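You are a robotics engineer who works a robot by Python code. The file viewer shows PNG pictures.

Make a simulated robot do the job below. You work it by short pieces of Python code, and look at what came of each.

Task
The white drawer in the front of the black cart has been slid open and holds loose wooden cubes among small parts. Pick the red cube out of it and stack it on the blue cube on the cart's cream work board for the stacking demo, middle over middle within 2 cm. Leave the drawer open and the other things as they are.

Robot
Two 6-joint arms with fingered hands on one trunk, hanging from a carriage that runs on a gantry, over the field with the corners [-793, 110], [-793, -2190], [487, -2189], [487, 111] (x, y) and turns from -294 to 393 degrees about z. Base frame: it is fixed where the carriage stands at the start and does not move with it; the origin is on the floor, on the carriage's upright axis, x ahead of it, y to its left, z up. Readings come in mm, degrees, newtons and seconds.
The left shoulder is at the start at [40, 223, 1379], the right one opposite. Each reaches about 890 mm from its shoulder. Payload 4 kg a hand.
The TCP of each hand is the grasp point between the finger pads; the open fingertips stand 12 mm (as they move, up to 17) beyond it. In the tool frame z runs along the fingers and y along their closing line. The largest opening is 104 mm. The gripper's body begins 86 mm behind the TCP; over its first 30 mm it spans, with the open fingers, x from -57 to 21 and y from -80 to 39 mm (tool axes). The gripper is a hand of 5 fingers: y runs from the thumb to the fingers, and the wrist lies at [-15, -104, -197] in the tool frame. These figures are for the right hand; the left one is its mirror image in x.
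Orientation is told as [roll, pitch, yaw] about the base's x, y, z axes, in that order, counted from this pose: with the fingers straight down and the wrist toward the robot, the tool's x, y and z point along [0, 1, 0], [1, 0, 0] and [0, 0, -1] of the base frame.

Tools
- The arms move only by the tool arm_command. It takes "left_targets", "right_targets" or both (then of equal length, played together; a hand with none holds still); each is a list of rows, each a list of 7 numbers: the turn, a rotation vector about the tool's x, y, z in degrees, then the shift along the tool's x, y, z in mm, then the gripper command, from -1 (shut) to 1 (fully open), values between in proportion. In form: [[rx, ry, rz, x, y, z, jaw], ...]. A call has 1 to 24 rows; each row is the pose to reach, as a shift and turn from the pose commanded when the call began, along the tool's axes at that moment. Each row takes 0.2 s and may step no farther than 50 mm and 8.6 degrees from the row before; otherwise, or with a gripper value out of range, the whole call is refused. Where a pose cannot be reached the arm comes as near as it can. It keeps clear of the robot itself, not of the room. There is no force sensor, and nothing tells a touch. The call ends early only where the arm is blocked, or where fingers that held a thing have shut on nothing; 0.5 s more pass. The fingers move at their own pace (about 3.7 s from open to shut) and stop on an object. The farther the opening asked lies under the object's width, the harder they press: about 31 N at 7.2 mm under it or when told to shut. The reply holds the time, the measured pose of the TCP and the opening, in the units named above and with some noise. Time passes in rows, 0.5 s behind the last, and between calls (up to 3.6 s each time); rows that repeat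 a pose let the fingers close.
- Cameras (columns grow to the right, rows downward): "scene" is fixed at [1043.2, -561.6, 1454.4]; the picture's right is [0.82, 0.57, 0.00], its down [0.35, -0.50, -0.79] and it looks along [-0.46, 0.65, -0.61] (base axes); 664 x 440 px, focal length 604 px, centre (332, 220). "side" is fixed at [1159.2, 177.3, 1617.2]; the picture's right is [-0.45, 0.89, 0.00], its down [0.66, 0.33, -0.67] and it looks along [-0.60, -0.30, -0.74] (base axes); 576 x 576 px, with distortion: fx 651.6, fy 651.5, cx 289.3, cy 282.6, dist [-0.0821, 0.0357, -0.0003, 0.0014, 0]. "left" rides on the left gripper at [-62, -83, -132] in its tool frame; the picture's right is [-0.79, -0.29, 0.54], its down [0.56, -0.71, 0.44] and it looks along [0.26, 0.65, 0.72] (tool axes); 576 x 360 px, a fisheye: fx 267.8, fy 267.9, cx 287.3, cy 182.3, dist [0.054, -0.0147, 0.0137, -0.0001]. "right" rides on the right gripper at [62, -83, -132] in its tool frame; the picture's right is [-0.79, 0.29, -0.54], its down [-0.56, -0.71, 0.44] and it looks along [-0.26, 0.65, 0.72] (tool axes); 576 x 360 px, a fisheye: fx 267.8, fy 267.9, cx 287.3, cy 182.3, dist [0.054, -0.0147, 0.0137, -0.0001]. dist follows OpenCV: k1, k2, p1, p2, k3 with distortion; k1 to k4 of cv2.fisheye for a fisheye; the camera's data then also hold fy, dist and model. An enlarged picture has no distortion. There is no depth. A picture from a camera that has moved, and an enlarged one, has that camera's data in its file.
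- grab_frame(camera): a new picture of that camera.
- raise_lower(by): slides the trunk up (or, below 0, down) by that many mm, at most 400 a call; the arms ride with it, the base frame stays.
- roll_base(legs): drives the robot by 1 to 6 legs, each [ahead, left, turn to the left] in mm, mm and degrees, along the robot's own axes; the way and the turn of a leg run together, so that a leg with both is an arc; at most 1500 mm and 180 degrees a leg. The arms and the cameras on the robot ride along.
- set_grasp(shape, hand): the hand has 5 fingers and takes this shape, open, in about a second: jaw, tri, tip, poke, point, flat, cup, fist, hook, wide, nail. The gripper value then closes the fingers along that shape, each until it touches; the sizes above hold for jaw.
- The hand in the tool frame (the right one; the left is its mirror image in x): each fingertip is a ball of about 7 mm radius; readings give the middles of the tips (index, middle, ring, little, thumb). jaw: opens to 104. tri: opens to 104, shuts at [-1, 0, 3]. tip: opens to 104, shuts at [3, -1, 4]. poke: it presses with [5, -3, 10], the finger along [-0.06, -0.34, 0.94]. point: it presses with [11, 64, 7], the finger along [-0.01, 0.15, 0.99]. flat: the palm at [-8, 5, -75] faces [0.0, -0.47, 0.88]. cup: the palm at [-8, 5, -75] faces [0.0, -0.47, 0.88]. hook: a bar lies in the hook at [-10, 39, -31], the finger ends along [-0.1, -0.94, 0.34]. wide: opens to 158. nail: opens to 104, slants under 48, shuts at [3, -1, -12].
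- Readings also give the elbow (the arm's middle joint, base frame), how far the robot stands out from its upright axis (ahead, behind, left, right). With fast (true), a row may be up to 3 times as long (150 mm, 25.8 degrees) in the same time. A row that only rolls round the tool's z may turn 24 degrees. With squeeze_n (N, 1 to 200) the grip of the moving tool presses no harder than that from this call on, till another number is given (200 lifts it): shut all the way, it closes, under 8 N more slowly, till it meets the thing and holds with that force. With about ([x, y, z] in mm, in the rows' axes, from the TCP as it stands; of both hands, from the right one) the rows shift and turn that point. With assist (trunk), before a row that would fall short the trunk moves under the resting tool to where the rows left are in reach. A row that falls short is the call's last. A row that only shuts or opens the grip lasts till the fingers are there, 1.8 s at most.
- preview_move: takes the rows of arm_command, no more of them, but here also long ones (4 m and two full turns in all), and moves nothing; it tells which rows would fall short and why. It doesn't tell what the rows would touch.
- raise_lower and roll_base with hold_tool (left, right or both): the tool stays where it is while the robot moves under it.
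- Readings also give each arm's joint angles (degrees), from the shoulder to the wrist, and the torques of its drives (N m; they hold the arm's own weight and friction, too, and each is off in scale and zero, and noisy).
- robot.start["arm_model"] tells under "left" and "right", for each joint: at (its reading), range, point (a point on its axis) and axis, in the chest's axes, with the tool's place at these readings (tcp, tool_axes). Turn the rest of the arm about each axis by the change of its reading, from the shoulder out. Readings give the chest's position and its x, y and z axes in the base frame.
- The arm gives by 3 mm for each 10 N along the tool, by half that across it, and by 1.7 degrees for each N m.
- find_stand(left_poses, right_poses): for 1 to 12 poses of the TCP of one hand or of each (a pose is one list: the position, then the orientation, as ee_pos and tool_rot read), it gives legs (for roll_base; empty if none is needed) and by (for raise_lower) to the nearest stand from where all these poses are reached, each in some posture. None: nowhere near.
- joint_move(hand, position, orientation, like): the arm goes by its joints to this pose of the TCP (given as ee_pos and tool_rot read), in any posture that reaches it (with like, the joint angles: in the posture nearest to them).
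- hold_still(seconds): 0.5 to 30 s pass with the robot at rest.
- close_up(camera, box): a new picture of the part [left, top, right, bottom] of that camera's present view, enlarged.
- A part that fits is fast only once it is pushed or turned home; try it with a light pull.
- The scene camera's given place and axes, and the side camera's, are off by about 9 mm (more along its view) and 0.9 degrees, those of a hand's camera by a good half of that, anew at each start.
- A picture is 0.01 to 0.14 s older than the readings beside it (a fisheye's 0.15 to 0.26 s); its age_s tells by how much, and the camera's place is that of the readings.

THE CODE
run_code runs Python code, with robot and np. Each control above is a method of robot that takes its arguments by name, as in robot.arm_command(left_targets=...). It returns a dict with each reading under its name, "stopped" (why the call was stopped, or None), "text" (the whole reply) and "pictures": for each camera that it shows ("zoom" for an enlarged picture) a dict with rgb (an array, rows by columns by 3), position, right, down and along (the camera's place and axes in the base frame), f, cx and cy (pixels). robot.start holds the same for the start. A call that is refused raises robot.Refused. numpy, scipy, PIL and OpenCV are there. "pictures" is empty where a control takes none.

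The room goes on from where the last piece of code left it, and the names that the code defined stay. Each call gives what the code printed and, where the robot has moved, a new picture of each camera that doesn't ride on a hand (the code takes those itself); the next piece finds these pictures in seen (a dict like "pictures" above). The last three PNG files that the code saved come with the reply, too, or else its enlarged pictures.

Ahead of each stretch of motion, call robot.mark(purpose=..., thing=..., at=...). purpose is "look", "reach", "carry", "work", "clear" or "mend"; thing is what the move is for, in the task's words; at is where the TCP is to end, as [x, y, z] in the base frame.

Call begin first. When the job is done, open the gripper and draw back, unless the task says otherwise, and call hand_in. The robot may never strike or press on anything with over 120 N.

Request:
begin()

```text
The code runs in /workdir/runs/start0.
clock: 0.0
left_ee_pos: [599.5, 215.4, 981.8]
left_tool_rot: [0.0, 0.0, 0.0]
left_opening: 103.6
left_shape: jaw
left_fingertips: [[-11.0, 58.0, 3.1], [9.2, 59.1, 3.6], [31.0, 58.5, -0.4], [54.6, 55.6, -18.1], [-0.6, -59.0, 2.3]]
left_joint angles: [23.3, -8.6, 0.0, 91.2, -8.6, -77.4, -0.2]
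left_joint torques: [14.11, -1.95, -0.47, 7.47, -0.77, 0.83, 0.13]
left_elbow: [202.2, 172.5, 1078.8]
right_ee_pos: [471.6, -198.1, 1086.4]
right_tool_rot: [0.2, 0.0, 0.1]
right_opening: 103.6
right_shape: jaw
right_fingertips: [[11.4, 58.0, 2.9], [-9.6, 58.8, 3.6], [-30.7, 58.9, -0.2], [-54.6, 55.4, -17.8], [-0.5, -58.8, 2.0]]
right_joint angles: [16.4, 16.5, 0.0, 125.8, -163.9, 103.8, -170.1]
right_joint torques: [11.0, 1.93, 0.46, 4.96, 0.56, -0.77, -0.06]
right_elbow: [161.0, -321.3, 1072.0]
trunk travel left (down, up): [-552.0, 248.0]
robot x, y, heading: [1.8, -4.8, 0.1]
stands out: [676.0, 94.0, 286.0, 384.0]
chest position: [-1.1, 0.5, 1378.6]
chest axes: [[1.0, 0.0, 0.0], [0.0, 1.0, 0.0], [0.0, 0.0, 1.0]]
at 0 s; pictures: scene, side
```

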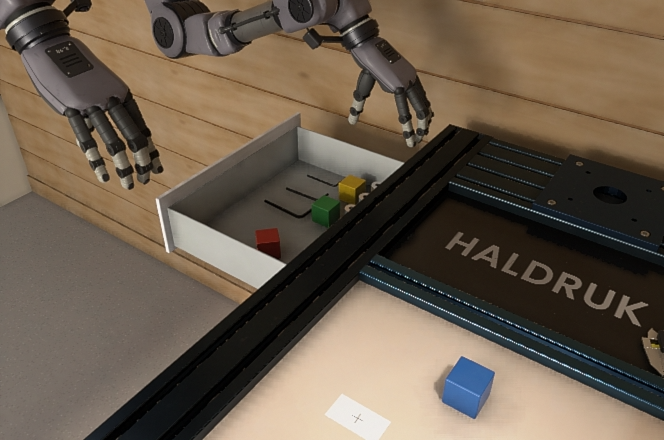

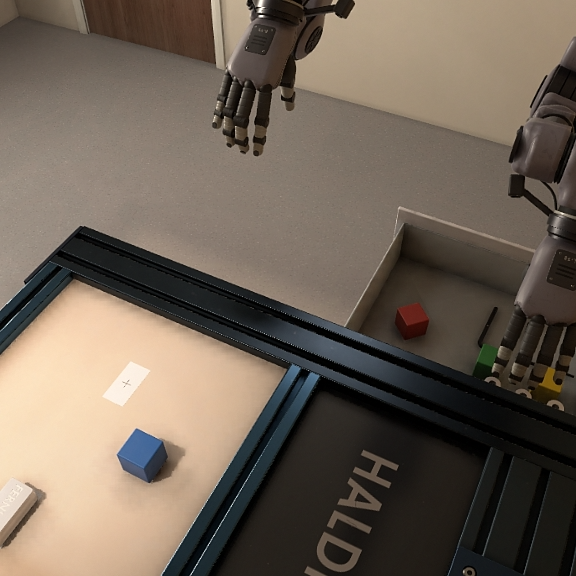

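```python
from PIL import Image
print(robot.start.keys())
for k,v in robot.start['pictures'].items():
    print(k,{a:b for a,b in v.items() if a!='rgb'})
Z={}
def cu(name,cam,box):
    r=robot.close_up(camera=cam,box=box)
    p=r['pictures']['zoom']; Z[name]=p
    Image.fromarray(p['rgb']).save(name+'.png')
    print(name,p['rgb'].shape,{a:b for a,b in p.items() if a!='rgb'})
cu('sc_red','scene',[218,195,328,295])
cu('si_red','side',[362,272,462,372])
cu('sc_blue','scene',[413,337,523,437])
print(robot.start['arm_model'])
```

```text
dict_keys(['stopped', 'text', 'clock', 'left_ee_pos', 'left_tool_rot', 'left_opening', 'left_shape', 'left_fingertips', 'left_joint angles', 'left_joint torques', 'left_elbow', 'right_ee_pos', 'right_tool_rot', 'right_opening', 'right_shape', 'right_fingertips', 'right_joint angles', 'right_joint torques', 'right_elbow', 'trunk travel left (down, up)', 'robot x, y, heading', 'stands out', 'chest position', 'chest axes', 'pictures', 'arm_model'])
scene {'position': array([1043.2, -561.6, 1454.4]), 'right': array([0.8188, 0.574 , 0.    ]), 'down': array([ 0.3499, -0.4991, -0.7928]), 'along': array([-0.4551,  0.6492, -0.6095]), 'f': 604.4, 'cx': 332.0, 'cy': 220.0, 'age_s': 0.081}
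right {'position': array([ 391.2, -137.3, 1218.9]), 'right': array([ 0.29  , -0.7904,  0.5396]), 'down': array([-0.7049, -0.5577, -0.4382]), 'along': array([ 0.6473, -0.2532, -0.7189]), 'f': 267.8, 'cx': 287.3, 'cy': 182.3, 'fy': 267.9, 'dist': array([ 0.054 , -0.0147,  0.0137, -0.0001]), 'model': 'fisheye', 'age_s': 0.237}
left {'position': array([ 517.1,  153.3, 1111.9]), 'right': array([-0.2879, -0.7889, -0.5429]), 'down': array([-0.7061,  0.5579, -0.4362]), 'along': array([ 0.647 ,  0.2578, -0.7177]), 'f': 267.8, 'cx': 287.3, 'cy': 182.3, 'fy': 267.9, 'dist': array([ 0.054 , -0.0147,  0.0137, -0.0001]), 'model': 'fisheye', 'age_s': 0.218}
side {'position': array([1159.2,  177.3, 1617.2]), 'right': array([-0.4504,  0.8928,  0.    ]), 'down': array([ 0.6627,  0.3343, -0.6701]), 'along': array([-0.5983, -0.3018, -0.7423]), 'f': 651.6, 'cx': 289.3, 'cy': 282.6, 'fy': 651.5, 'dist': array([-0.0821,  0.0357, -0.0003,  0.0014,  0.    ]), 'model': 'radial', 'age_s': 0.078}
sc_red (440, 664, 3) {'position': array([1043.2, -561.6, 1454.4]), 'right': array([0.8188, 0.574 , 0.    ]), 'down': array([ 0.3499, -0.4991, -0.7928]), 'along': array([-0.4551,  0.6492, -0.6095]), 'f': 2659.6, 'cx': 591.6, 'cy': 110.0, 'age_s': 0.081}
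si_red (576, 576, 3) {'position': array([1159.2,  177.3, 1617.2]), 'right': array([-0.4504,  0.8928,  0.    ]), 'down': array([ 0.6627,  0.3343, -0.6701]), 'along': array([-0.5983, -0.3018, -0.7423]), 'f': 3717.5, 'cx': -415.1, 'cy': 61.4, 'age_s': 0.078}
sc_blue (440, 664, 3) {'position': array([1043.2, -561.6, 1454.4]), 'right': array([0.8188, 0.574 , 0.    ]), 'down': array([ 0.3499, -0.4991, -0.7928]), 'along': array([-0.4551,  0.6492, -0.6095]), 'f': 2659.6, 'cx': -266.4, 'cy': -514.8, 'age_s': 0.081}
{'left': {'at': [23.26, -8.62, 0.0, 91.17, -8.6, -77.4, -0.18], 'range': [[-66.0, 170.0], [-23.0, 147.0], [0.0, 0.0], [2.0, 144.0], [-164.0, 164.0], [-115.0, 115.0], [-172.0, 172.0]], 'point': [[40.0, 152.4, 0.0], [40.0, 223.0, 0.0], [80.3, 207.5, -93.8], [202.2, 171.4, -300.6], [304.6, 167.2, -287.0], [495.6, 230.4, -200.3], [528.7, 230.4, -244.2]], 'axis': [[0.0, -1.0, 0.0], [0.9187, 0.0, 0.3949], [0.0, 0.0, 0.0], [-0.0592, -0.9887, 0.1378], [-0.9106, -0.0031, -0.4133], [0.0026, -1.0, 0.0016], [-0.602, -0.0003, 0.7985]], 'slides': [False, False, False, False, False, False, False], 'tcp': [600.1, 215.4, -397.5], 'tool_axes': [[-0.0002, 1.0, 0.0003], [1.0, 0.0002, 0.0002], [0.0002, 0.0003, -1.0]]}, 'right': {'at': [16.37, 16.52, 0.0, 125.84, -163.87, 103.84, -170.06], 'range': [[-66.0, 170.0], [-23.0, 147.0], [0.0, 0.0], [2.0, 144.0], [-164.0, 164.0], [-115.0, 115.0], [-172.0, 172.0]], 'point': [[40.0, -152.3, 0.0], [40.0, -223.0, 0.0], [67.9, -252.4, -94.9], [162.0, -320.9, -308.0], [246.9, -311.4, -249.7], [368.3, -214.8, -94.9], [401.4, -214.6, -138.9]], 'axis': [[0.0, -1.0, 0.0], [-0.9594, 0.0, -0.2819], [0.0, 0.0, 0.0], [-0.0802, -0.9587, 0.2729], [0.6195, 0.1665, 0.7671], [-0.1399, 0.985, -0.1008], [0.6018, 0.0037, -0.7987]], 'slides': [False, False, False, False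, False, False, False], 'tcp': [472.7, -198.9, -292.1], 'tool_axes': [[-0.002, 1.0, 0.0031], [1.0, 0.002, -0.0001], [-0.0001, 0.0031, -1.0]]}}
at 0 s; pictures: sc_red.png, si_red.png, sc_blue.png
```

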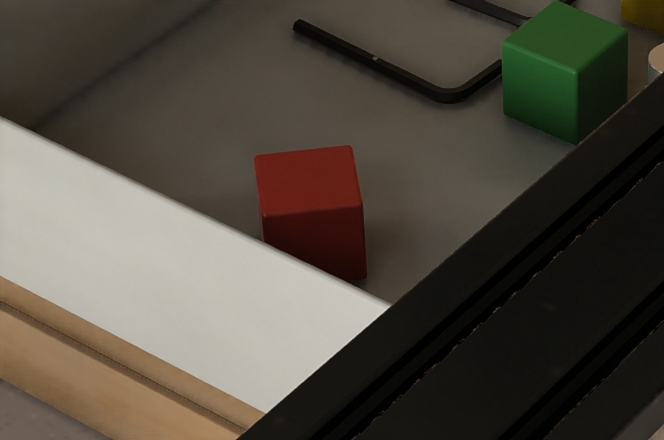

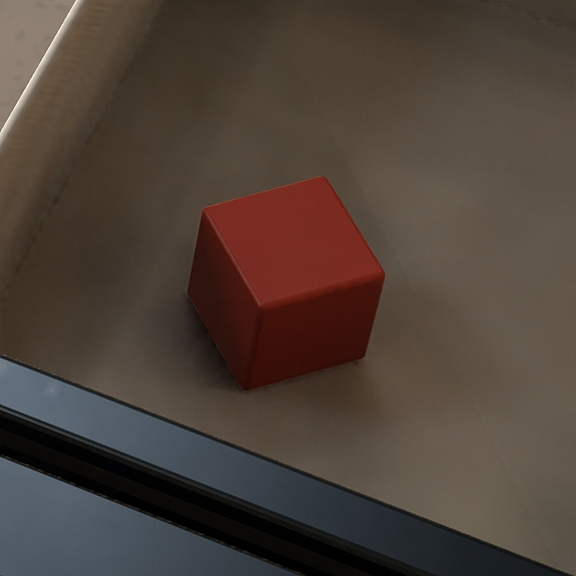

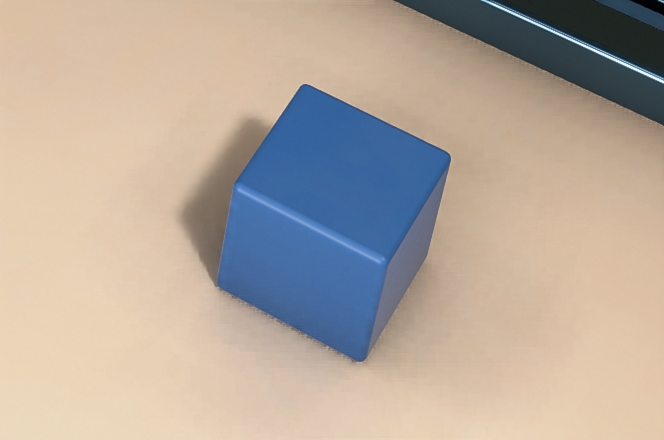

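```python
cu('si_blue','side',[92,405,192,505])
for c in ['left','right']:
    r=robot.grab_frame(camera=c); p=r['pictures'][c]; Z[c+'0']=p
    Image.fromarray(p['rgb']).resize((1152,720),Image.LANCZOS).save(c+'0.png')
```

```text
si_blue (576, 576, 3) {'position': array([1159.2,  177.3, 1617.2]), 'right': array([-0.4504,  0.8928,  0.    ]), 'down': array([ 0.6627,  0.3343, -0.6701]), 'along': array([-0.5983, -0.3018, -0.7423]), 'f': 3632.6, 'cx': 1120.7, 'cy': -685.9, 'age_s': 0.078}
at 0 s; pictures: si_blue.png, left0.png, right0.png
```

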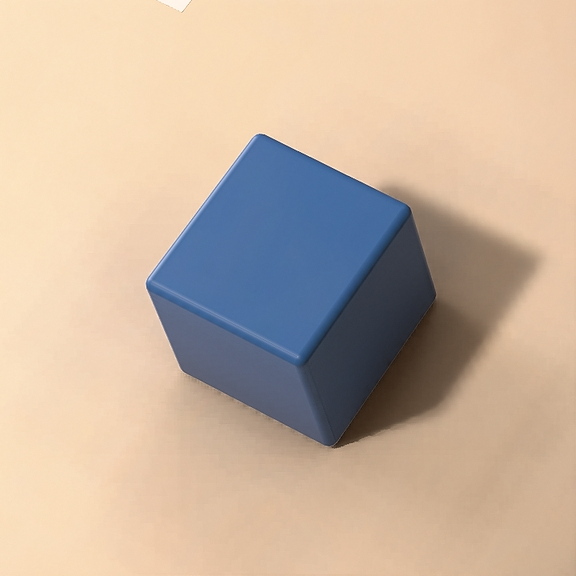

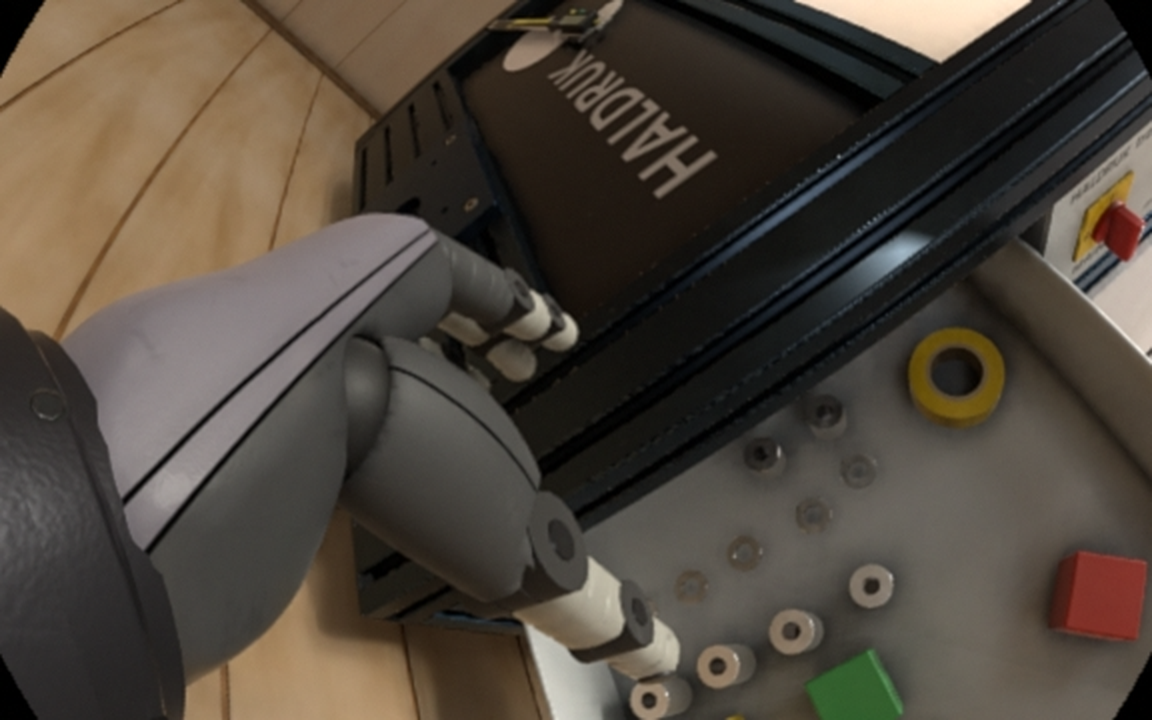

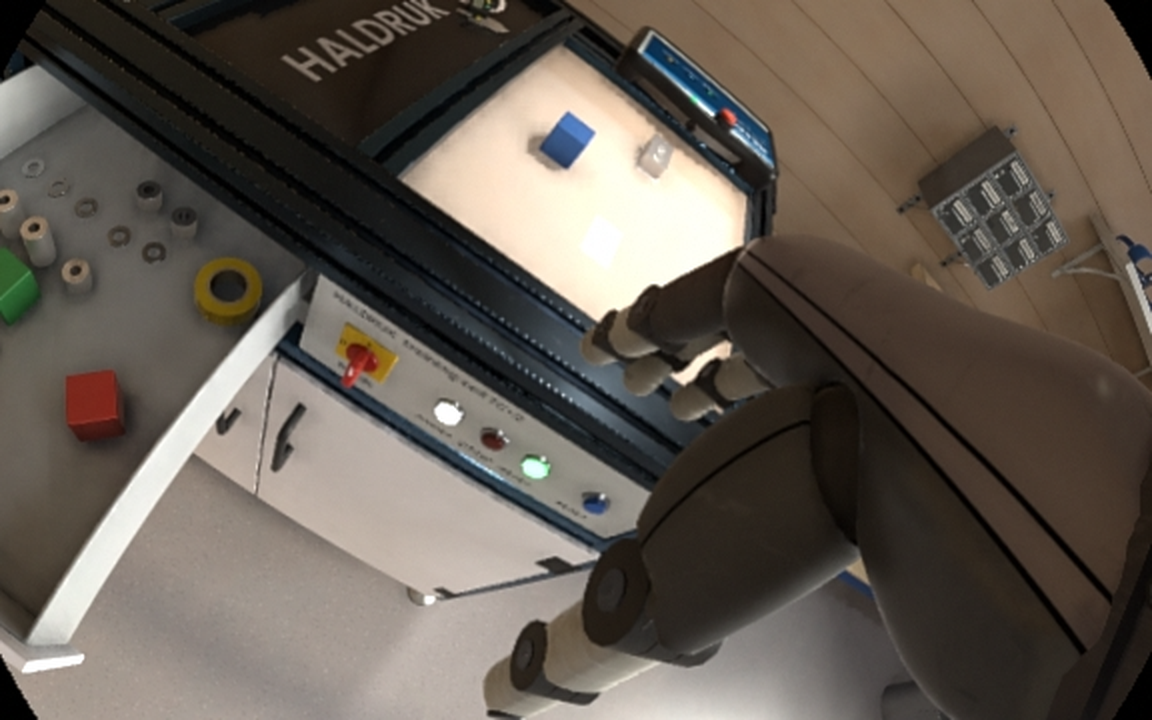

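```python
cu('r_red','right',[10,175,90,230])
cu('r_blue','right',[244,45,324,95])
cu('l_red','left',[500,265,576,330])
```

```text
r_red (576, 576, 3) {'position': array([ 391.2, -137.3, 1218.9]), 'right': array([ 0.29  , -0.7904,  0.5396]), 'down': array([-0.7049, -0.5577, -0.4382]), 'along': array([ 0.6473, -0.2532, -0.7189]), 'f': 880.2, 'cx': 1345.0, 'cy': 189.6, 'age_s': 0.237}
r_blue (576, 576, 3) {'position': array([ 391.2, -137.3, 1218.9]), 'right': array([ 0.29  , -0.7904,  0.5396]), 'down': array([-0.7049, -0.5577, -0.4382]), 'along': array([ 0.6473, -0.2532, -0.7189]), 'f': 1772.9, 'cx': 311.7, 'cy': 1080.7, 'age_s': 0.237}
l_red (576, 576, 3) {'position': array([ 517.1,  153.3, 1111.9]), 'right': array([-0.2879, -0.7889, -0.5429]), 'down': array([-0.7061,  0.5579, -0.4362]), 'along': array([ 0.647 ,  0.2578, -0.7177]), 'f': 328.6, 'cx': -128.7, 'cy': -128.7, 'age_s': 0.218}
at 0 s; pictures: r_red.png, r_blue.png, l_red.png
```

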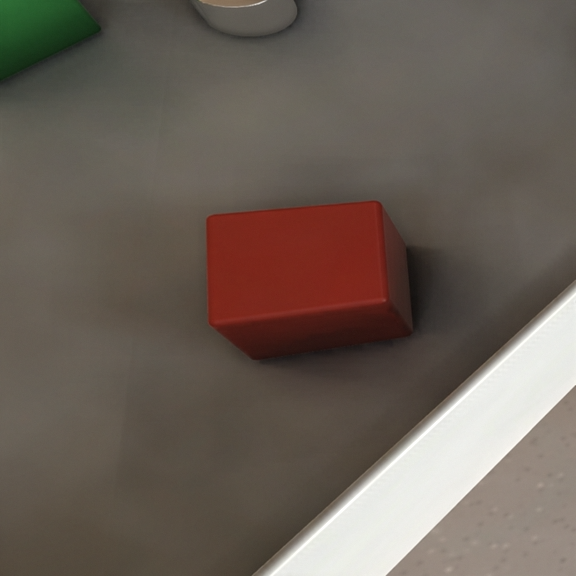

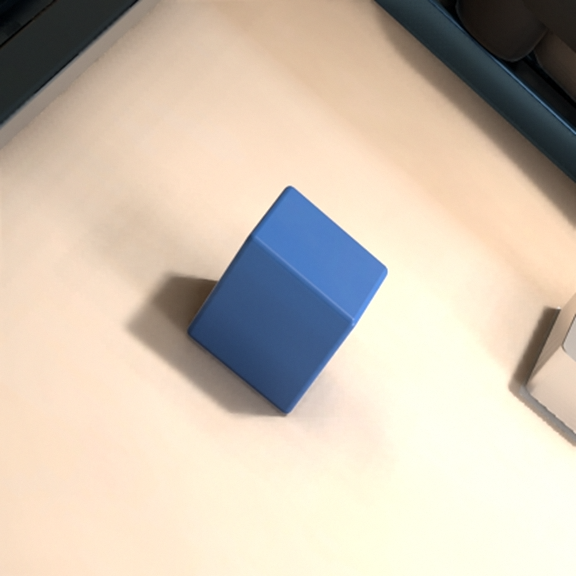

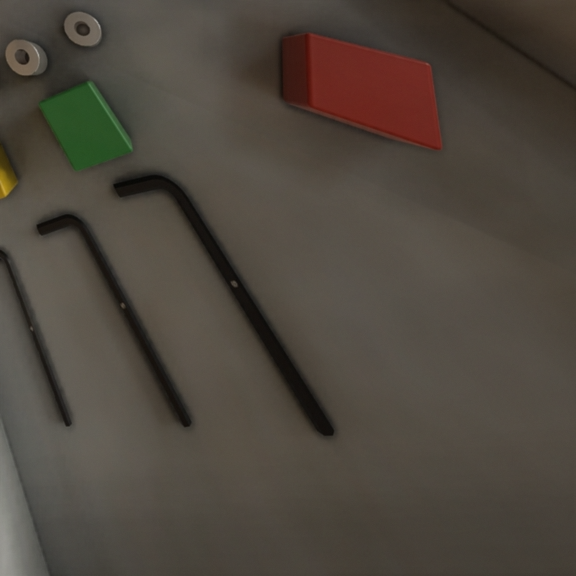

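```python
import cv2
from scipy.spatial.transform import Rotation as Rot
from scipy.optimize import least_squares
S=robot.start['pictures']; Z['scene']=S['scene']; Z['side']=S['side']
def camR(p): return np.array([p['right'],p['down'],p['along']]).T
def rayc(p,uv):
    K=np.array([[p['f'],0,p['cx']],[0,p.get('fy',p['f']),p['cy']],[0,0,1]])
    pt=np.array([[uv]],float)
    if p.get('model')=='fisheye': n=cv2.fisheye.undistortPoints(pt,K,np.array(p['dist']))[0,0]
    elif p.get('model')=='radial': n=cv2.undistortPoints(pt,K,np.array(p['dist']))[0,0]
    else: n=np.array([(uv[0]-p['cx'])/p['f'],(uv[1]-p['cy'])/p['f']])
    d=np.array([n[0],n[1],1]); return d/np.linalg.norm(d)
def ray(p,uv): return np.array(p['position']),camR(p)@rayc(p,uv)
def tri(obs):
    A=np.zeros((3,3));b=np.zeros(3);R=[]
    for n,uv in obs:
        o,d=ray(Z[n],uv);M=np.eye(3)-np.outer(d,d);A+=M;b+=M@o;R.append((o,M))
    x=np.linalg.solve(A,b); return x.round(1),[round(float(np.linalg.norm(M@(x-o))),1) for o,M in R]
def onz(n,uv,z):
    o,d=ray(Z[n],uv); return (o+d*(z-o[2])/d[2]).round(1)
tops={'sc_red':[(254,155),(352,145),(362,205),(262,216)],
'si_red':[(203,208),(325,176),(386,273),(260,307)],
'r_red':[(207,215),(381,201),(388,301),(209,325)],
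'l_red':[(307,33),(431,63),(443,150),(310,109)],
'sc_blue':[(303,82),(452,155),(385,264),(234,185)],
'si_blue':[(257,132),(412,207),(302,365),(145,285)],
'r_blue':[(289,185),(388,270),(353,323),(254,236)]}
red=tri([(k,np.mean(v,0)) for k,v in tops.items() if 'red' in k]); print(red)
blue=tri([(k,np.mean(v,0)) for k,v in tops.items() if 'blue' in k]); print(blue)
for k,v in tops.items():
    z=(red if 'red' in k else blue)[0][2]
    P=np.array([onz(k,uv,z) for uv in v]); E=np.roll(P,-1,0)-P
    print(k,P[:,:2].tolist(),np.linalg.norm(E,axis=1).round(1),(np.degrees(np.arctan2(E[:,1],E[:,0]))%90).round(1))
cu('sc_drawer','scene',[140,95,460,310])
cu('si_drawer','side',[330,190,576,436])
cu('sc_hands','scene',[30,0,450,210])
```

```text
(array([469. ,  54.5, 787.9]), [8.6, 6.0, 6.6, 3.8])
(array([ 924.8, -138.5,  935.9]), [7.7, 6.6, 4.3])
sc_red [[451.4, 46.0], [479.6, 73.7], [506.8, 46.4], [479.1, 18.7]] [39.5 38.5 39.2 38.9] [44.5 44.9 45.  45.4]
si_red [[461.2, 26.1], [433.6, 53.7], [460.4, 81.3], [488.3, 53.3]] [39.  38.5 39.5 38.4] [45.  45.8 44.9 45.1]
r_red [[467.2, 89.7], [496.2, 61.0], [468.1, 32.3], [439.0, 60.7]] [40.8 40.2 40.7 40.5] [45.3 45.6 45.7 45.8]
l_red [[501.0, 52.6], [473.5, 23.4], [444.9, 51.0], [471.4, 81.1]] [40.1 39.7 40.1 41.1] [46.7 46.  48.6 46.1]
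sc_blue [[910.7, -126.9], [949.8, -126.8], [949.5, -165.1], [910.8, -164.9]] [39.1 38.3 38.7 38. ] [ 0.1 89.6 89.7  0.2]
si_blue [[898.3, -157.4], [898.1, -118.5], [937.2, -118.4], [937.2, -157.1]] [38.9 39.1 38.7 38.9] [0.3 0.1 0.  0.4]
r_blue [[952.1, -115.6], [952.4, -155.7], [912.1, -155.4], [913.4, -116.8]] [40.1 40.3 38.6 38.7] [ 0.4 89.6 88.1  1.8]
sc_drawer (440, 664, 3) {'position': array([1043.2, -561.6, 1454.4]), 'right': array([0.8188, 0.574 , 0.    ]), 'down': array([ 0.3499, -0.4991, -0.7928]), 'along': array([-0.4551,  0.6492, -0.6095]), 'f': 1237.0, 'cx': 397.5, 'cy': 255.8, 'age_s': 0.081}
si_drawer (576, 576, 3) {'position': array([1159.2,  177.3, 1617.2]), 'right': array([-0.4504,  0.8928,  0.    ]), 'down': array([ 0.6627,  0.3343, -0.6701]), 'along': array([-0.5983, -0.3018, -0.7423]), 'f': 1495.8, 'cx': -93.5, 'cy': 216.5, 'age_s': 0.078}
sc_hands (440, 664, 3) {'position': array([1043.2, -561.6, 1454.4]), 'right': array([0.8188, 0.574 , 0.    ]), 'down': array([ 0.3499, -0.4991, -0.7928]), 'along': array([-0.4551,  0.6492, -0.6095]), 'f': 955.6, 'cx': 477.4, 'cy': 347.8, 'age_s': 0.081}
at 0 s; pictures: sc_drawer.png, si_drawer.png, sc_hands.png
```

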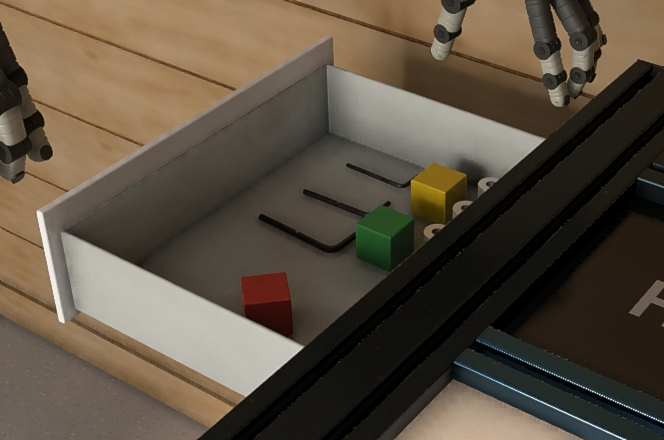

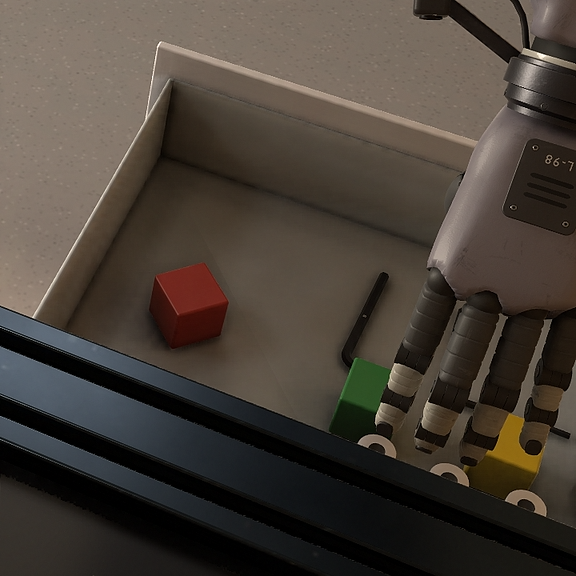

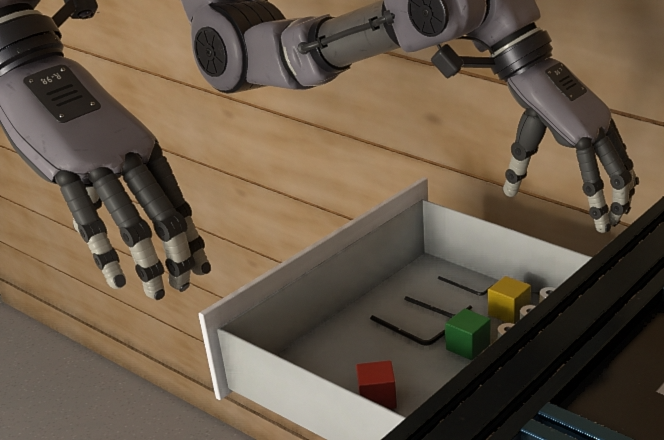

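```python
def toolR(rpy):
    R0=np.array([[0,1,0],[1,0,0],[0,0,-1.]]).T
    return Rot.from_euler('xyz',rpy,degrees=True).as_matrix()@R0
def proj(p,X):
    v=camR(p).T@(np.array(X)-p['position'])
    K=np.array([[p['f'],0,p['cx']],[0,p.get('fy',p['f']),p['cy']],[0,0,1]])
    if p.get('model')=='fisheye': return cv2.fisheye.projectPoints(v.reshape(1,1,3),np.zeros(3),np.zeros(3),K,np.array(p['dist']))[0][0,0]
    if p.get('model')=='radial': return cv2.projectPoints(v.reshape(1,1,3),np.zeros(3),np.zeros(3),K,np.array(p['dist']))[0][0,0]
    return np.array([p['cx']+p['f']*v[0]/v[2],p['cy']+p['f']*v[1]/v[2]])
st=robot.start
def tipsW(r,h): return np.array(r[h+'_ee_pos'])+np.array(r[h+'_fingertips'])@toolR(r[h+'_tool_rot']).T
import io,contextlib
def cuq(*a):
    with contextlib.redirect_stdout(io.StringIO()): cu(*a)
def over(n,pts,rad=7):
    im=Z[n]['rgb'].copy()
    for X in pts:
        uv=proj(Z[n],X); d=(np.array(X)-Z[n]['position'])@Z[n]['along']
        cv2.circle(im,tuple(int(round(a)) for a in uv),max(2,int(rad*Z[n]['f']/d)),(0,255,0),1); print(n,uv.round(1))
    Image.fromarray(im).save(n+'.png')
cuq('sc_rt','scene',[70,125,185,205]); over('sc_rt',tipsW(st,'right'))
cuq('sc_lt','scene',[335,85,445,158]); over('sc_lt',tipsW(st,'left'))
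cuq('si_rt','side',[200,65,305,170]); over('si_rt',tipsW(st,'right'))
```

```text
sc_rt [486.3 178. ]
sc_rt [412.5 226.2]
sc_rt [328.4 256.8]
sc_rt [200.5 230.6]
sc_rt [88.6 40.9]
sc_lt [451.2 283.4]
sc_lt [491.6 255.7]
sc_lt [529.8 209.9]
sc_lt [567.5 115.1]
sc_lt [103.7 147.6]
si_rt [324.5 463. ]
si_rt [250.4 444.7]
si_rt [177.1 410.5]
si_rt [ 97.5 320.4]
si_rt [490.3 217.1]
at 0 s; pictures: sc_rt.png, sc_lt.png, si_rt.png
```

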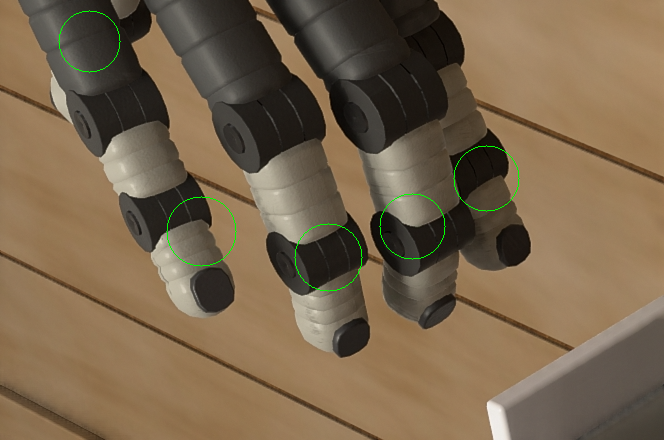

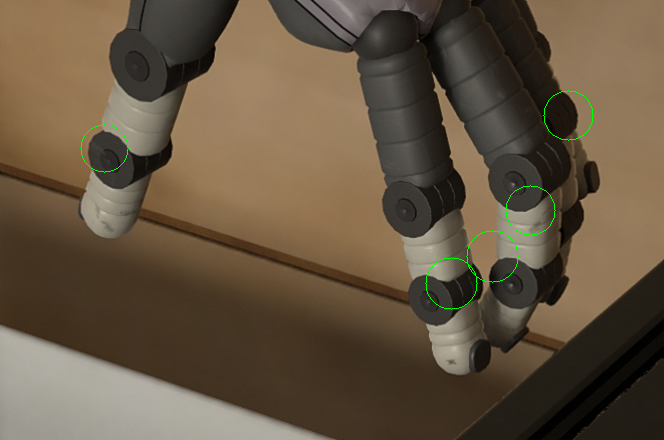

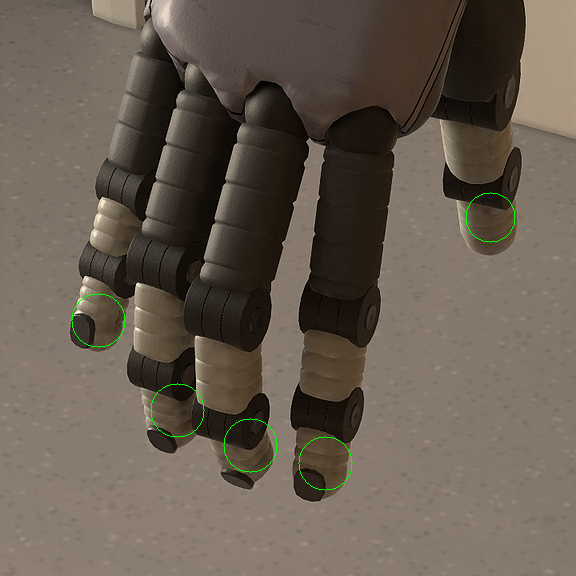

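```python
cuq('si_lt','side',[478,310,576,408]); over('si_lt',tipsW(st,'left'))
cuq('r_t','right',[275,135,375,235]); over('r_t',tipsW(st,'right'))
cuq('l_t','left',[190,130,380,350]); over('l_t',tipsW(st,'left'))
```

```text
si_lt [130.6 351.8]
si_lt [226.2 394.1]
si_lt [339.4 421.5]
si_lt [488.4 406.3]
si_lt [309.9 -19.9]
r_t [114.2 192.1]
r_t [231.  277.1]
r_t [361.9 348.3]
r_t [577.7 411.9]
r_t [-139.3 1186.3]
l_t [268.7  87. ]
l_t [222.1 119.9]
l_t [166.6 151.8]
l_t [ 77.3 175.8]
l_t [375.1 491.6]
at 0 s; pictures: si_lt.png, r_t.png, l_t.png
```

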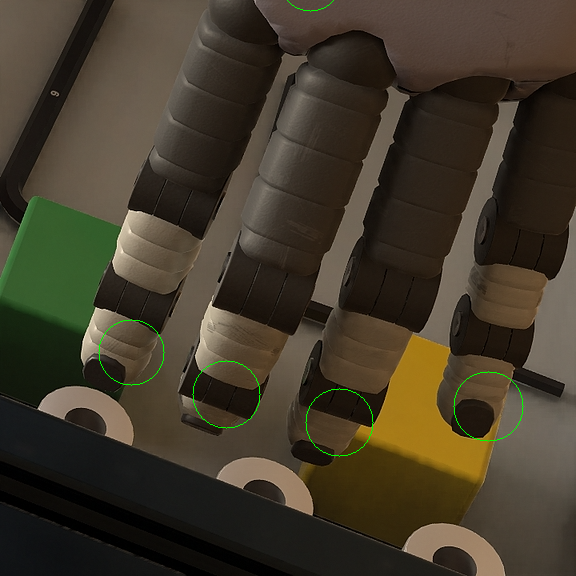

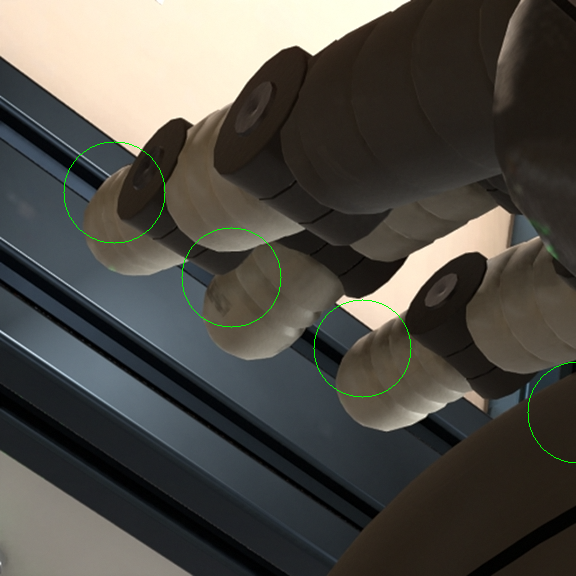

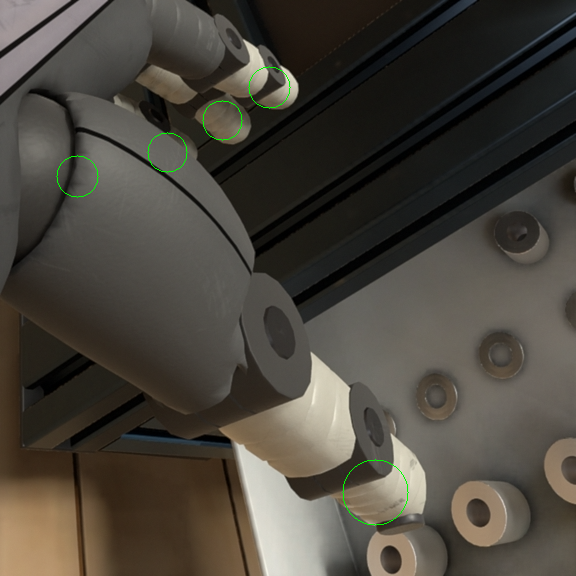

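```python
def camof(n):
    if n.startswith('sc'): return 0
    if n.startswith('si'): return 1
    if n.startswith('r'): return 2
    return 3
TR,TL=tipsW(st,'right'),tipsW(st,'left')
known=[('sc_rt',(496,238),TR[0]),('sc_rt',(417,292),TR[1]),('sc_rt',(331,321),TR[2]),('sc_rt',(199,285),TR[3]),
('sc_lt',(459,348),TL[0]),('sc_lt',(503,324),TL[1]),('sc_lt',(107,213),TL[4]),
('si_rt',(322,473),TR[0]),('si_rt',(245,460),TR[1]),('si_rt',(170,424),TR[2]),('si_rt',(97,324),TR[3]),('si_rt',(488,228),TR[4]),
('si_lt',(116,355),TL[0]),('si_lt',(214,400),TL[1]),('si_lt',(323,430),TL[2]),('si_lt',(474,402),TL[3]),
('r_t',(138,222),TR[0]),('r_t',(256,307),TR[1]),('r_t',(387,380),TR[2]),
('l_t',(277,88),TL[0]),('l_t',(229,122),TL[1]),('l_t',(391,487),TL[4])]
cubeobs={'red':[(k,uv) for k,v in tops.items() if 'red' in k for uv in v]+[('sc_red',(368,278)),('si_red',(186,297)),('si_red',(245,391)),('si_red',(365,358)),('r_red',(254,360)),('r_red',(414,334))],
'blue':[(k,uv) for k,v in tops.items() if 'blue' in k for uv in v]+[('sc_blue',(217,286)),('sc_blue',(364,364)),('sc_blue',(428,254)),('si_blue',(181,371)),('si_blue',(333,449)),('si_blue',(437,298)),('r_blue',(187,333)),('r_blue',(286,415))]}
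free={'cross':[('scene',(357,418)),('side',(126,383))],
'front_top_R':[('sc_drawer',(39,211)),('si_drawer',(160,42))],
'side_top_R':[('sc_drawer',(64,231)),('si_drawer',(171,80))],
'key_end':[('sc_red',(297,25)),('si_drawer',(386,274)),('l_red',(326,430))],
'key_dot':[('sc_red',(375,57)),('si_lt',(54,93)),('l_red',(234,284))],
}
def cubeC(c):
    x,y,z,a,s=c; R=Rot.from_euler('z',a,degrees=True).as_matrix()
    return np.array([[x,y,z]+R@np.array([i*s/2,j*s/2,k*s]) for k in(0,-1) for i in(-1,1) for j in(-1,1)])
def corr(p,e):
    R=camR(p); q=dict(p); R2=R@Rot.from_rotvec(np.radians(e[3:])).as_matrix()
    q['position']=np.array(p['position'])+R@e[:3]; q['right'],q['down'],q['along']=R2.T; return q
c0={'red':[469,54.5,788,45,40],'blue':[924.8,-138.5,936,0,40]}
def assign(name,obs,c):
    out=[];C=cubeC(c)
    for n in sorted(set(k for k,_ in obs)):
        U=np.array([proj(Z[n],X) for X in C]); off=np.mean(tops[n],0)-U[:4].mean(0)
        for k,uv in obs:
            if k==n: out.append((n,uv,int(np.argmin(np.linalg.norm(U+off-uv,axis=1)))))
    return out
cobs={k:assign(k,v,c0[k]) for k,v in cubeobs.items()}
def angres(p,uv,X):
    v=camR(p).T@(X-p['position']); d=np.linalg.norm(v); return (v/d-rayc(p,uv))*d
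def solve():
    fk=list(free)
    def res(x):
        E=x[:24].reshape(4,6); r=[]
        for i in range(4):
            s=1 if i<2 else .55
            r+=list(E[i]/(s*np.array([5,5,8,.55,.55,.55])))
        cache={}
        def P(n):
            if n not in cache: cache[n]=corr(Z[n],E[camof(n)])
            return cache[n]
        for n,uv,X in known: r+=list(angres(P(n),uv,X)/1.5)
        for j,k in enumerate(['red','blue']):
            C=cubeC(x[24+5*j:29+5*j])
            for n,uv,i in cobs[k]: r+=list(angres(P(n),uv,C[i])/0.8)
        for j,k in enumerate(fk):
            for n,uv in free[k]: r+=list(angres(P(n),uv,x[34+3*j:37+3*j])/1.2)
        return np.array(r)
    x0=np.concatenate([np.zeros(24),c0['red'],c0['blue']]+[tri(free[k])[0] for k in fk])
    s=least_squares(res,x0); sd=np.sqrt(np.diag(np.linalg.inv(s.jac.T@s.jac)))
    np.set_printoptions(suppress=True,precision=2,linewidth=150)
    print('cost',s.cost,len(s.fun)); print(s.x[:24].reshape(4,6)); print('red',s.x[24:29],sd[24:29]); print('blue',s.x[29:34],sd[29:34])
    for j,k in enumerate(fk): print(k,s.x[34+3*j:37+3*j])
    return s.x
X=solve(); E=X[:24].reshape(4,6)
def PC(n): return corr(Z[n],E[camof(n)])
def onzc(n,uv,z):
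    o,d=ray(PC(n),uv); return (o+d*(z-o[2])/d[2]).round(1)
```

```text
cost 20.138070016107815 252
[[-3.11 -4.36  6.18  0.81  0.08 -0.18]
 [ 3.55 -0.25 -5.16  0.06 -0.16  0.01]
 [-2.61 -4.05  4.48 -0.1   0.08  0.18]
 [-2.85 -0.42 -4.05 -0.03  0.17  0.31]]
red [470.79  56.5  801.8   45.93  38.76] [0.99 0.76 1.15 0.41 0.25]
blue [ 920.38 -134.68  942.17    0.14   38.6 ] [0.92 0.88 1.38 0.45 0.25]
cross [ 837.2  -224.15  903.66]
front_top_R [309.44 -36.08 869.39]
side_top_R [317.   -20.9  843.12]
key_end [362.75 174.49 765.85]
key_dot [410.52 171.57 768.96]
at 0 s; pictures: none, as the robot has not moved
```

```python
def plane(n,a,b):
    o,d1=ray(PC(n),a);_,d2=ray(PC(n),b);nn=np.cross(d1,d2);nn/=np.linalg.norm(nn);return nn,nn@o
def lineAtY(p1,p2,y):
    A=np.array([p1[0],p2[0],[0,1,0]]);return np.linalg.solve(A,[p1[1],p2[1],y])
p1=plane('sc_drawer',(198,438),(640,60));p2=plane('si_drawer',(0,307),(575,533))
for y in(-200,0,200):print('cart edge',lineAtY(p1,p2,y))
print('wall',onzc('sc_drawer',(303,346),843),onzc('si_drawer',(34,316),843),onzc('si_drawer',(161,156),762.5),onzc('si_drawer',(65,328),762.5))
print('far wall',onzc('sc_drawer',(329,66),843),onzc('sc_drawer',(543,139),843))
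print('green',onzc('sc_drawer',(385,221),802),'yellow',onzc('sc_drawer',(439,178),802))
print('spacer',onzc('left0',(436,293),778),'tape',onzc('left0',(478,187),780))
print('eraser',onzc('side',(15,505),920))
print('screen',onzc('right0',(322,15),1000),onzc('right0',(322,15),950))
for h,yg,yp in[('right',46,0),('right',46,46),('right',-44,0),('left',-44,0),('left',-44,-44),('left',46,0)]:
    poses=[[471,56.5,785,0,0,yg],[471,56.5,1000,0,0,yg],[920,-135,1010,0,0,yp],[920,-135,965,0,0,yp]]
    for nm,ps in(('pick',poses[:2]),('place',poses[2:]),('all',poses)):
        r=robot.find_stand(**{h+'_poses':ps}); print(h,yg,yp,nm,r['text'][:250].replace('\n',' | '))
```

```text
cart edge [ 648.83 -200.    939.61]
cart edge [ 726.62    0.   1041.94]
cart edge [ 804.42  200.   1144.28]
wall [574.8 -20.  843. ] [574.5 -22.4 843. ] [318.  -18.  762.5] [513.9 -19.  762.5]
far wall [320.1 342.5 843. ] [573.8 344.7 843. ]
green [496.2 195.9 802. ] yellow [496.8 284.5 802. ]
spacer [547.  159.2 778. ] tape [625.6  43.5 780. ]
eraser [1037.4 -230.   920. ]
screen [1175.4 -120.4 1000. ] [1355.7 -117.3  950. ]
right 46 0 pick legs: [[75.0, 110.5, 0.0]] | by: 0.0
right 46 0 place legs: [[300.0, 75.0, 0.0]] | by: 0.0
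right 46 0 all legs: [[300.0, 110.6, 0.0], [0.0, 0.0, 15.0]] | by: 100.0
right 46 46 pick legs: [[75.0, 110.5, 0.0]] | by: 0.0
right 46 46 place legs: [[300.0, 0.0, 0.0]] | by: -100.0
right 46 46 all legs: [[300.0, 110.6, 0.0], [0.0, 0.0, 15.0]] | by: 100.0
right -44 0 pick legs: [[0.0, 75.0, 0.0], [0.0, 0.0, 30.0]] | by: 0.0
right -44 0 place legs: [[300.0, 75.0, 0.0]] | by: 0.0
right -44 0 all legs: None | by: None
left -44 0 pick legs: [] | by: -100.0
left -44 0 place legs: [[300.0, -75.0, 0.0], [0.0, 0.0, -15.0]] | by: 0.0
left -44 0 all legs: [[300.0, -75.0, 0.0], [0.0, 0.0, -15.0]] | by: 100.0
left -44 -44 pick legs: [] | by: -100.0
left -44 -44 place legs: [[300.0, -225.0, 0.0]] | by: -100.0
left -44 -44 all legs: [[375.0, -150.0, 0.0]] | by: 100.0
left 46 0 pick legs: [[0.0, -150.0, 0.0]] | by: 0.0
left 46 0 place legs: [[300.0, -75.0, 0.0], [0.0, 0.0, -15.0]] | by: 0.0
left 46 0 all legs: [[225.0, -225.0, 0.0], [0.0, 0.0, -30.0]] | by: 100.0
at 0 s; pictures: scene, side
```

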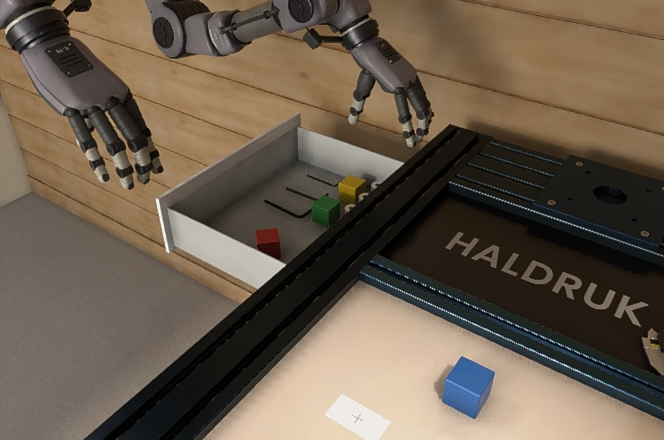

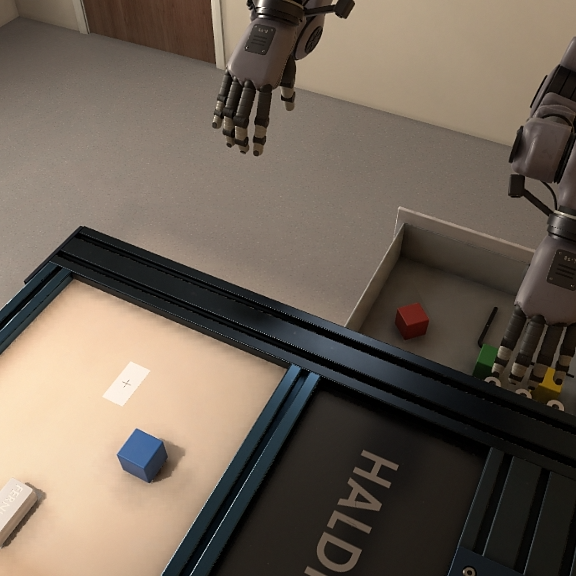

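```python
def tric(obs):
    A=np.zeros((3,3));b=np.zeros(3);R=[]
    for n,uv in obs:
        o,d=ray(PC(n),uv);M=np.eye(3)-np.outer(d,d);A+=M;b+=M@o;R.append((o,M))
    x=np.linalg.solve(A,b); return x.round(1),[round(float(np.linalg.norm(M@(x-o))),1) for o,M in R]
print('corner',tric([('sc_drawer',(640,60)),('l_t',(22,447))]))
print('board corner',tric([('scene',(358,280)),('side',(288,366)),('right0',(199,89))]))
print('bolt',tric([('scene',(552,203)),('left0',(236,102))]),tric([('scene',(579,163)),('left0',(236,102))]))
def mkrows(p0,rpy0,poses):
    R0=toolR(rpy0);rows=[]
    for p,rpy,g in poses:
        rv=Rot.from_matrix(R0.T@toolR(rpy)).as_rotvec(degrees=True)
        rows.append([float(a) for a in list(rv)+list(R0.T@(np.array(p)-p0))+[g]])
    return rows
def bez(P,t):
    P=[np.array(p,float) for p in P]
    while len(P)>1: P=[(1-t)*a+t*b for a,b in zip(P,P[1:])]
    return P[0]
def ease(t): return t*t*(3-2*t)
def g(mm): return 2*mm/104-1
p0=np.array(st['left_ee_pos']);rp0=[0,0,0]
N=12;poses=[]
for i in range(1,N+1):
    t=ease(i/N); poses.append((bez([p0,[471,56.5,975],[471,56.5,870]],t),[0,0,-44*t],1+(g(74)-1)*t))
rows=mkrows(p0,rp0,poses+[([471,56.5,830],[0,0,-44],g(74)),([471,56.5,787],[0,0,-44],g(74)),([480,50,930],[0,0,-44],g(74)),([560,20,1020],[0,0,-44],g(74))])
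print(np.array(rows))
print(robot.preview_move(left_targets=rows)['text'])
M=st['arm_model']['left']
def fk(q):
    p=np.array(M['tcp'],float);R=np.array(M['tool_axes']).T; el=np.array(M['point'][3],float)
    for j in range(6,-1,-1):
        ax=np.array(M['axis'][j])
        if np.linalg.norm(ax)<.5: continue
        Rj=Rot.from_rotvec(ax*np.radians(q[j]-M['at'][j])).as_matrix();o=np.array(M['point'][j])
        p=o+Rj@(p-o);R=Rj@R
        if j<3: el=o+Rj@(el-o)
    return p,R,el
def ik(p,rpy,base=(0,0,0,1378.6),q0=None):
    Rb=Rot.from_euler('z',base[2],degrees=True).as_matrix();o=np.array([base[0],base[1],base[3]])
    pt=Rb.T@(np.array(p)-o);Rt=Rb.T@toolR(rpy)
    def f(x):
        q=np.insert(x,2,0);a,R,_=fk(q);return np.r_[a-pt,200*Rot.from_matrix(R.T@Rt).as_rotvec()]
    s=least_squares(f,np.delete(np.array(M['at'] if q0 is None else q0),2));q=np.insert(s.x,2,0)
    return q.round(0),round(s.cost,1),(o+Rb@fk(q)[2]).round(0)
for p,r_,_ in poses[2::3]+[([471,56.5,787],[0,0,-44],0),([471,56.5,1000],[0,0,-44],0),([560,100,1020],[0,0,-20],0)]: print(np.round(p),r_,ik(p,r_))
```

```text
corner (array([631.8, 413.2, 914.4]), [0.3, 0.3])
board corner (array([722.9, -43.9, 911.3]), [4.4, 1.3, 4.3])
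bolt (array([880.1, 248.1, 928.2]), [0.1, 0.1]) (array([885.6, 264.4, 959.1]), [35.0, 35.0])
[[   0.      0.      0.87   -6.19   -5.01    0.31    0.99]
 [   0.      0.      3.26  -22.67  -18.33    1.55    0.96]
 [   0.      0.      6.87  -45.78  -37.02    4.52    0.91]
 [   0.      0.     11.41  -71.71  -57.99   10.13    0.85]
 [   0.      0.     16.55  -97.06  -78.49   19.01    0.78]
 [   0.      0.     22.   -119.18  -96.38   31.35    0.71]
 [   0.      0.     27.45 -136.42 -110.32   46.7     0.64]
 [   0.      0.     32.59 -148.22 -119.86   63.96    0.57]
 [   0.      0.     37.13 -155.02 -125.36   81.38    0.51]
 [   0.      0.     40.74 -158.03 -127.79   96.78    0.47]
 [   0.      0.     43.13 -158.84 -128.45  107.71    0.43]
 [   0.      0.     44.   -158.9  -128.5   111.8     0.42]
 [   0.      0.     44.   -158.9  -128.5   151.8     0.42]
 [   0.      0.     44.   -158.9  -128.5   194.8     0.42]
 [   0.      0.     44.   -165.4  -119.5    51.8     0.42]
 [   0.      0.     44.   -195.4   -39.5   -38.2     0.42]]
left hand would fall short: row 3, 4, 5, 6, 7, 8, 9, 10, 11, 12, 13, 14, 15, 16 (row 3: the arm would meet the robot's body; short by 29.0 mm and 3.0 degrees; another posture of the arm reaches the last pose; with assist the robot looks for a place from which the rows are in reach)
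left fingertips at the last pose, as now bent (base frame): [[595.0, -28.0, 1016.0], [610.0, -14.0, 1015.0], [625.0, 1.0, 1019.0], [638.0, 21.0, 1037.0], [518.0, 61.0, 1017.0]]
[562. 170. 977.] [0, 0, -6.875] (array([ 18., -16.,   0.,  98., -11., -79.,  -9.]), np.float64(0.0), array([ 170.,  131., 1072.]))
[503.  96. 950.] [0, 0, -22.0] (array([  8., -27.,   0., 104., -11., -78., -27.]), np.float64(0.0), array([ 115.,   68., 1079.]))
[474.  60. 900.] [0, 0, -37.125] (array([  4., -27.,   0., 101.,  -3., -76., -42.]), np.float64(0.0), array([  92.,   65., 1076.]))
[471.  56. 870.] [0, 0, -44.0] (array([  4., -24.,   0.,  96.,   3., -75., -48.]), np.float64(0.0), array([  95.,   83., 1068.]))
[471.  56. 787.] [0, 0, -44] (array([  5., -19.,   0.,  81.,   8., -60., -49.]), np.float64(0.0), array([  99.,  109., 1058.]))
[ 471.   56. 1000.] [0, 0, -44] (array([ 11., -32.,   0., 112.,  -6., -95., -48.]), np.float64(0.0), array([ 124.,   38., 1099.]))
[ 560  100 1020] [0, 0, -20] (array([ 22., -25.,   0., 100., -12., -86., -21.]), np.float64(0.0), array([ 183.,   80., 1099.]))
at 0 s; pictures: scene, side
```

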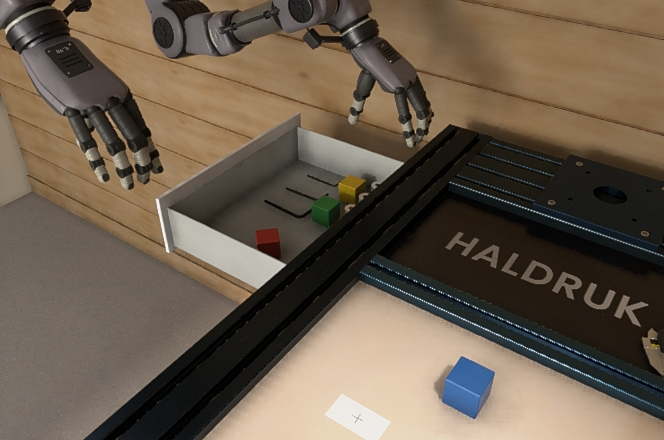

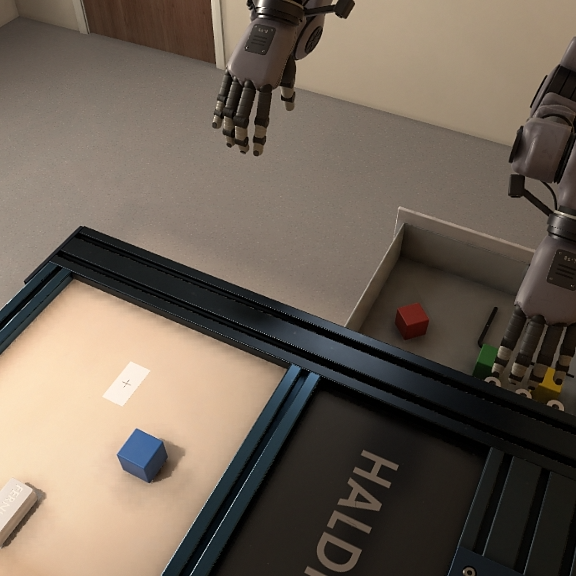

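```python
for b in[(0,-160,0,1378.6),(-40,-160,0,1378.6)]:
    print(b)
    for p,y in[([599+b[0],56,982],0),([520,56,970],-20),([471,56.5,870],-44),([471,56.5,788],-44),([471,56.5,900],-44),([500,50,980],-30),([560,30,1005],-10),([590,20,1005],0),([590,20,965],0),([560,0,1060],0)]:
        print(p,y,ik(p,[0,0,y],b))
```

```text
(0, -160, 0, 1378.6)
[599, 56, 982] 0 (array([ 23.,  -9.,   0.,  92.,  -9., -78.,  -0.]), np.float64(0.0), array([ 202.,   12., 1078.]))
[520, 56, 970] -20 (array([ 12.,  -4.,   0., 109.,   8., -85., -18.]), np.float64(0.0), array([ 140.,   40., 1049.]))
[471, 56.5, 870] -44 (array([  4.,   4.,   0., 102.,  29., -78., -42.]), np.float64(0.0), array([  93.,   85., 1038.]))
[471, 56.5, 788] -44 (array([  4.,   3.,   0.,  87.,  31., -65., -50.]), np.float64(0.0), array([  97.,   82., 1038.]))
[471, 56.5, 900] -44 (array([  4.,   4.,   0., 107.,  29., -83., -40.]), np.float64(0.0), array([  97.,   87., 1039.]))
[500, 50, 980] -30 (array([ 11.,  -2.,   0., 113.,  16., -91., -25.]), np.float64(0.0), array([ 134.,   53., 1046.]))
[560, 30, 1005] -10 (array([ 19., -12.,   0., 103.,  -5., -86., -11.]), np.float64(0.0), array([ 181.,   -7., 1071.]))
[590, 20, 1005] 0 (array([ 23., -15.,   0.,  95., -15., -81.,  -1.]), np.float64(0.0), array([ 199.,  -26., 1085.]))
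[590, 20, 965] 0 (array([ 21., -14.,   0.,  90., -14., -74.,  -0.]), np.float64(0.0), array([ 187.,  -21., 1078.]))
[560, 0, 1060] 0 (array([ 24., -22.,   0., 104., -21., -90.,  -5.]), np.float64(0.0), array([ 196.,  -64., 1098.]))
(-40, -160, 0, 1378.6)
[559, 56, 982] 0 (array([ 23.,  -9.,   0.,  92.,  -9., -78.,  -0.]), np.float64(0.0), array([ 162.,   12., 1078.]))
[520, 56, 970] -20 (array([ 18.,  -3.,   0., 100.,   9., -83., -18.]), np.float64(0.0), array([ 134.,   43., 1061.]))
[471, 56.5, 870] -44 (array([ 11.,   3.,   0.,  94.,  29., -77., -43.]), np.float64(0.0), array([  93.,   83., 1046.]))
[471, 56.5, 788] -44 (array([ 12.,   3.,   0.,  78.,  31., -64., -51.]), np.float64(0.0), array([  99.,   80., 1048.]))
[471, 56.5, 900] -44 (array([ 11.,   4.,   0.,  98.,  28., -82., -41.]), np.float64(0.0), array([  96.,   84., 1047.]))
[500, 50, 980] -30 (array([ 17.,  -1.,   0., 105.,  16., -89., -26.]), np.float64(0.0), array([ 128.,   54., 1058.]))
[560, 30, 1005] -10 (array([ 25., -10.,   0.,  94.,  -4., -82.,  -9.]), np.float64(0.0), array([ 172.,    3., 1085.]))
[590, 20, 1005] 0 (array([ 29., -13.,   0.,  85., -13., -77.,   1.]), np.float64(0.0), array([ 191.,  -14., 1101.]))
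[590, 20, 965] 0 (array([ 27., -12.,   0.,  80., -13., -71.,   2.]), np.float64(0.0), array([ 181.,  -10., 1094.]))
[560, 0, 1060] 0 (array([ 29., -19.,   0.,  95., -18., -87.,  -2.]), np.float64(0.0), array([ 185.,  -47., 1109.]))
at 0 s; pictures: none, as the robot has not moved
```

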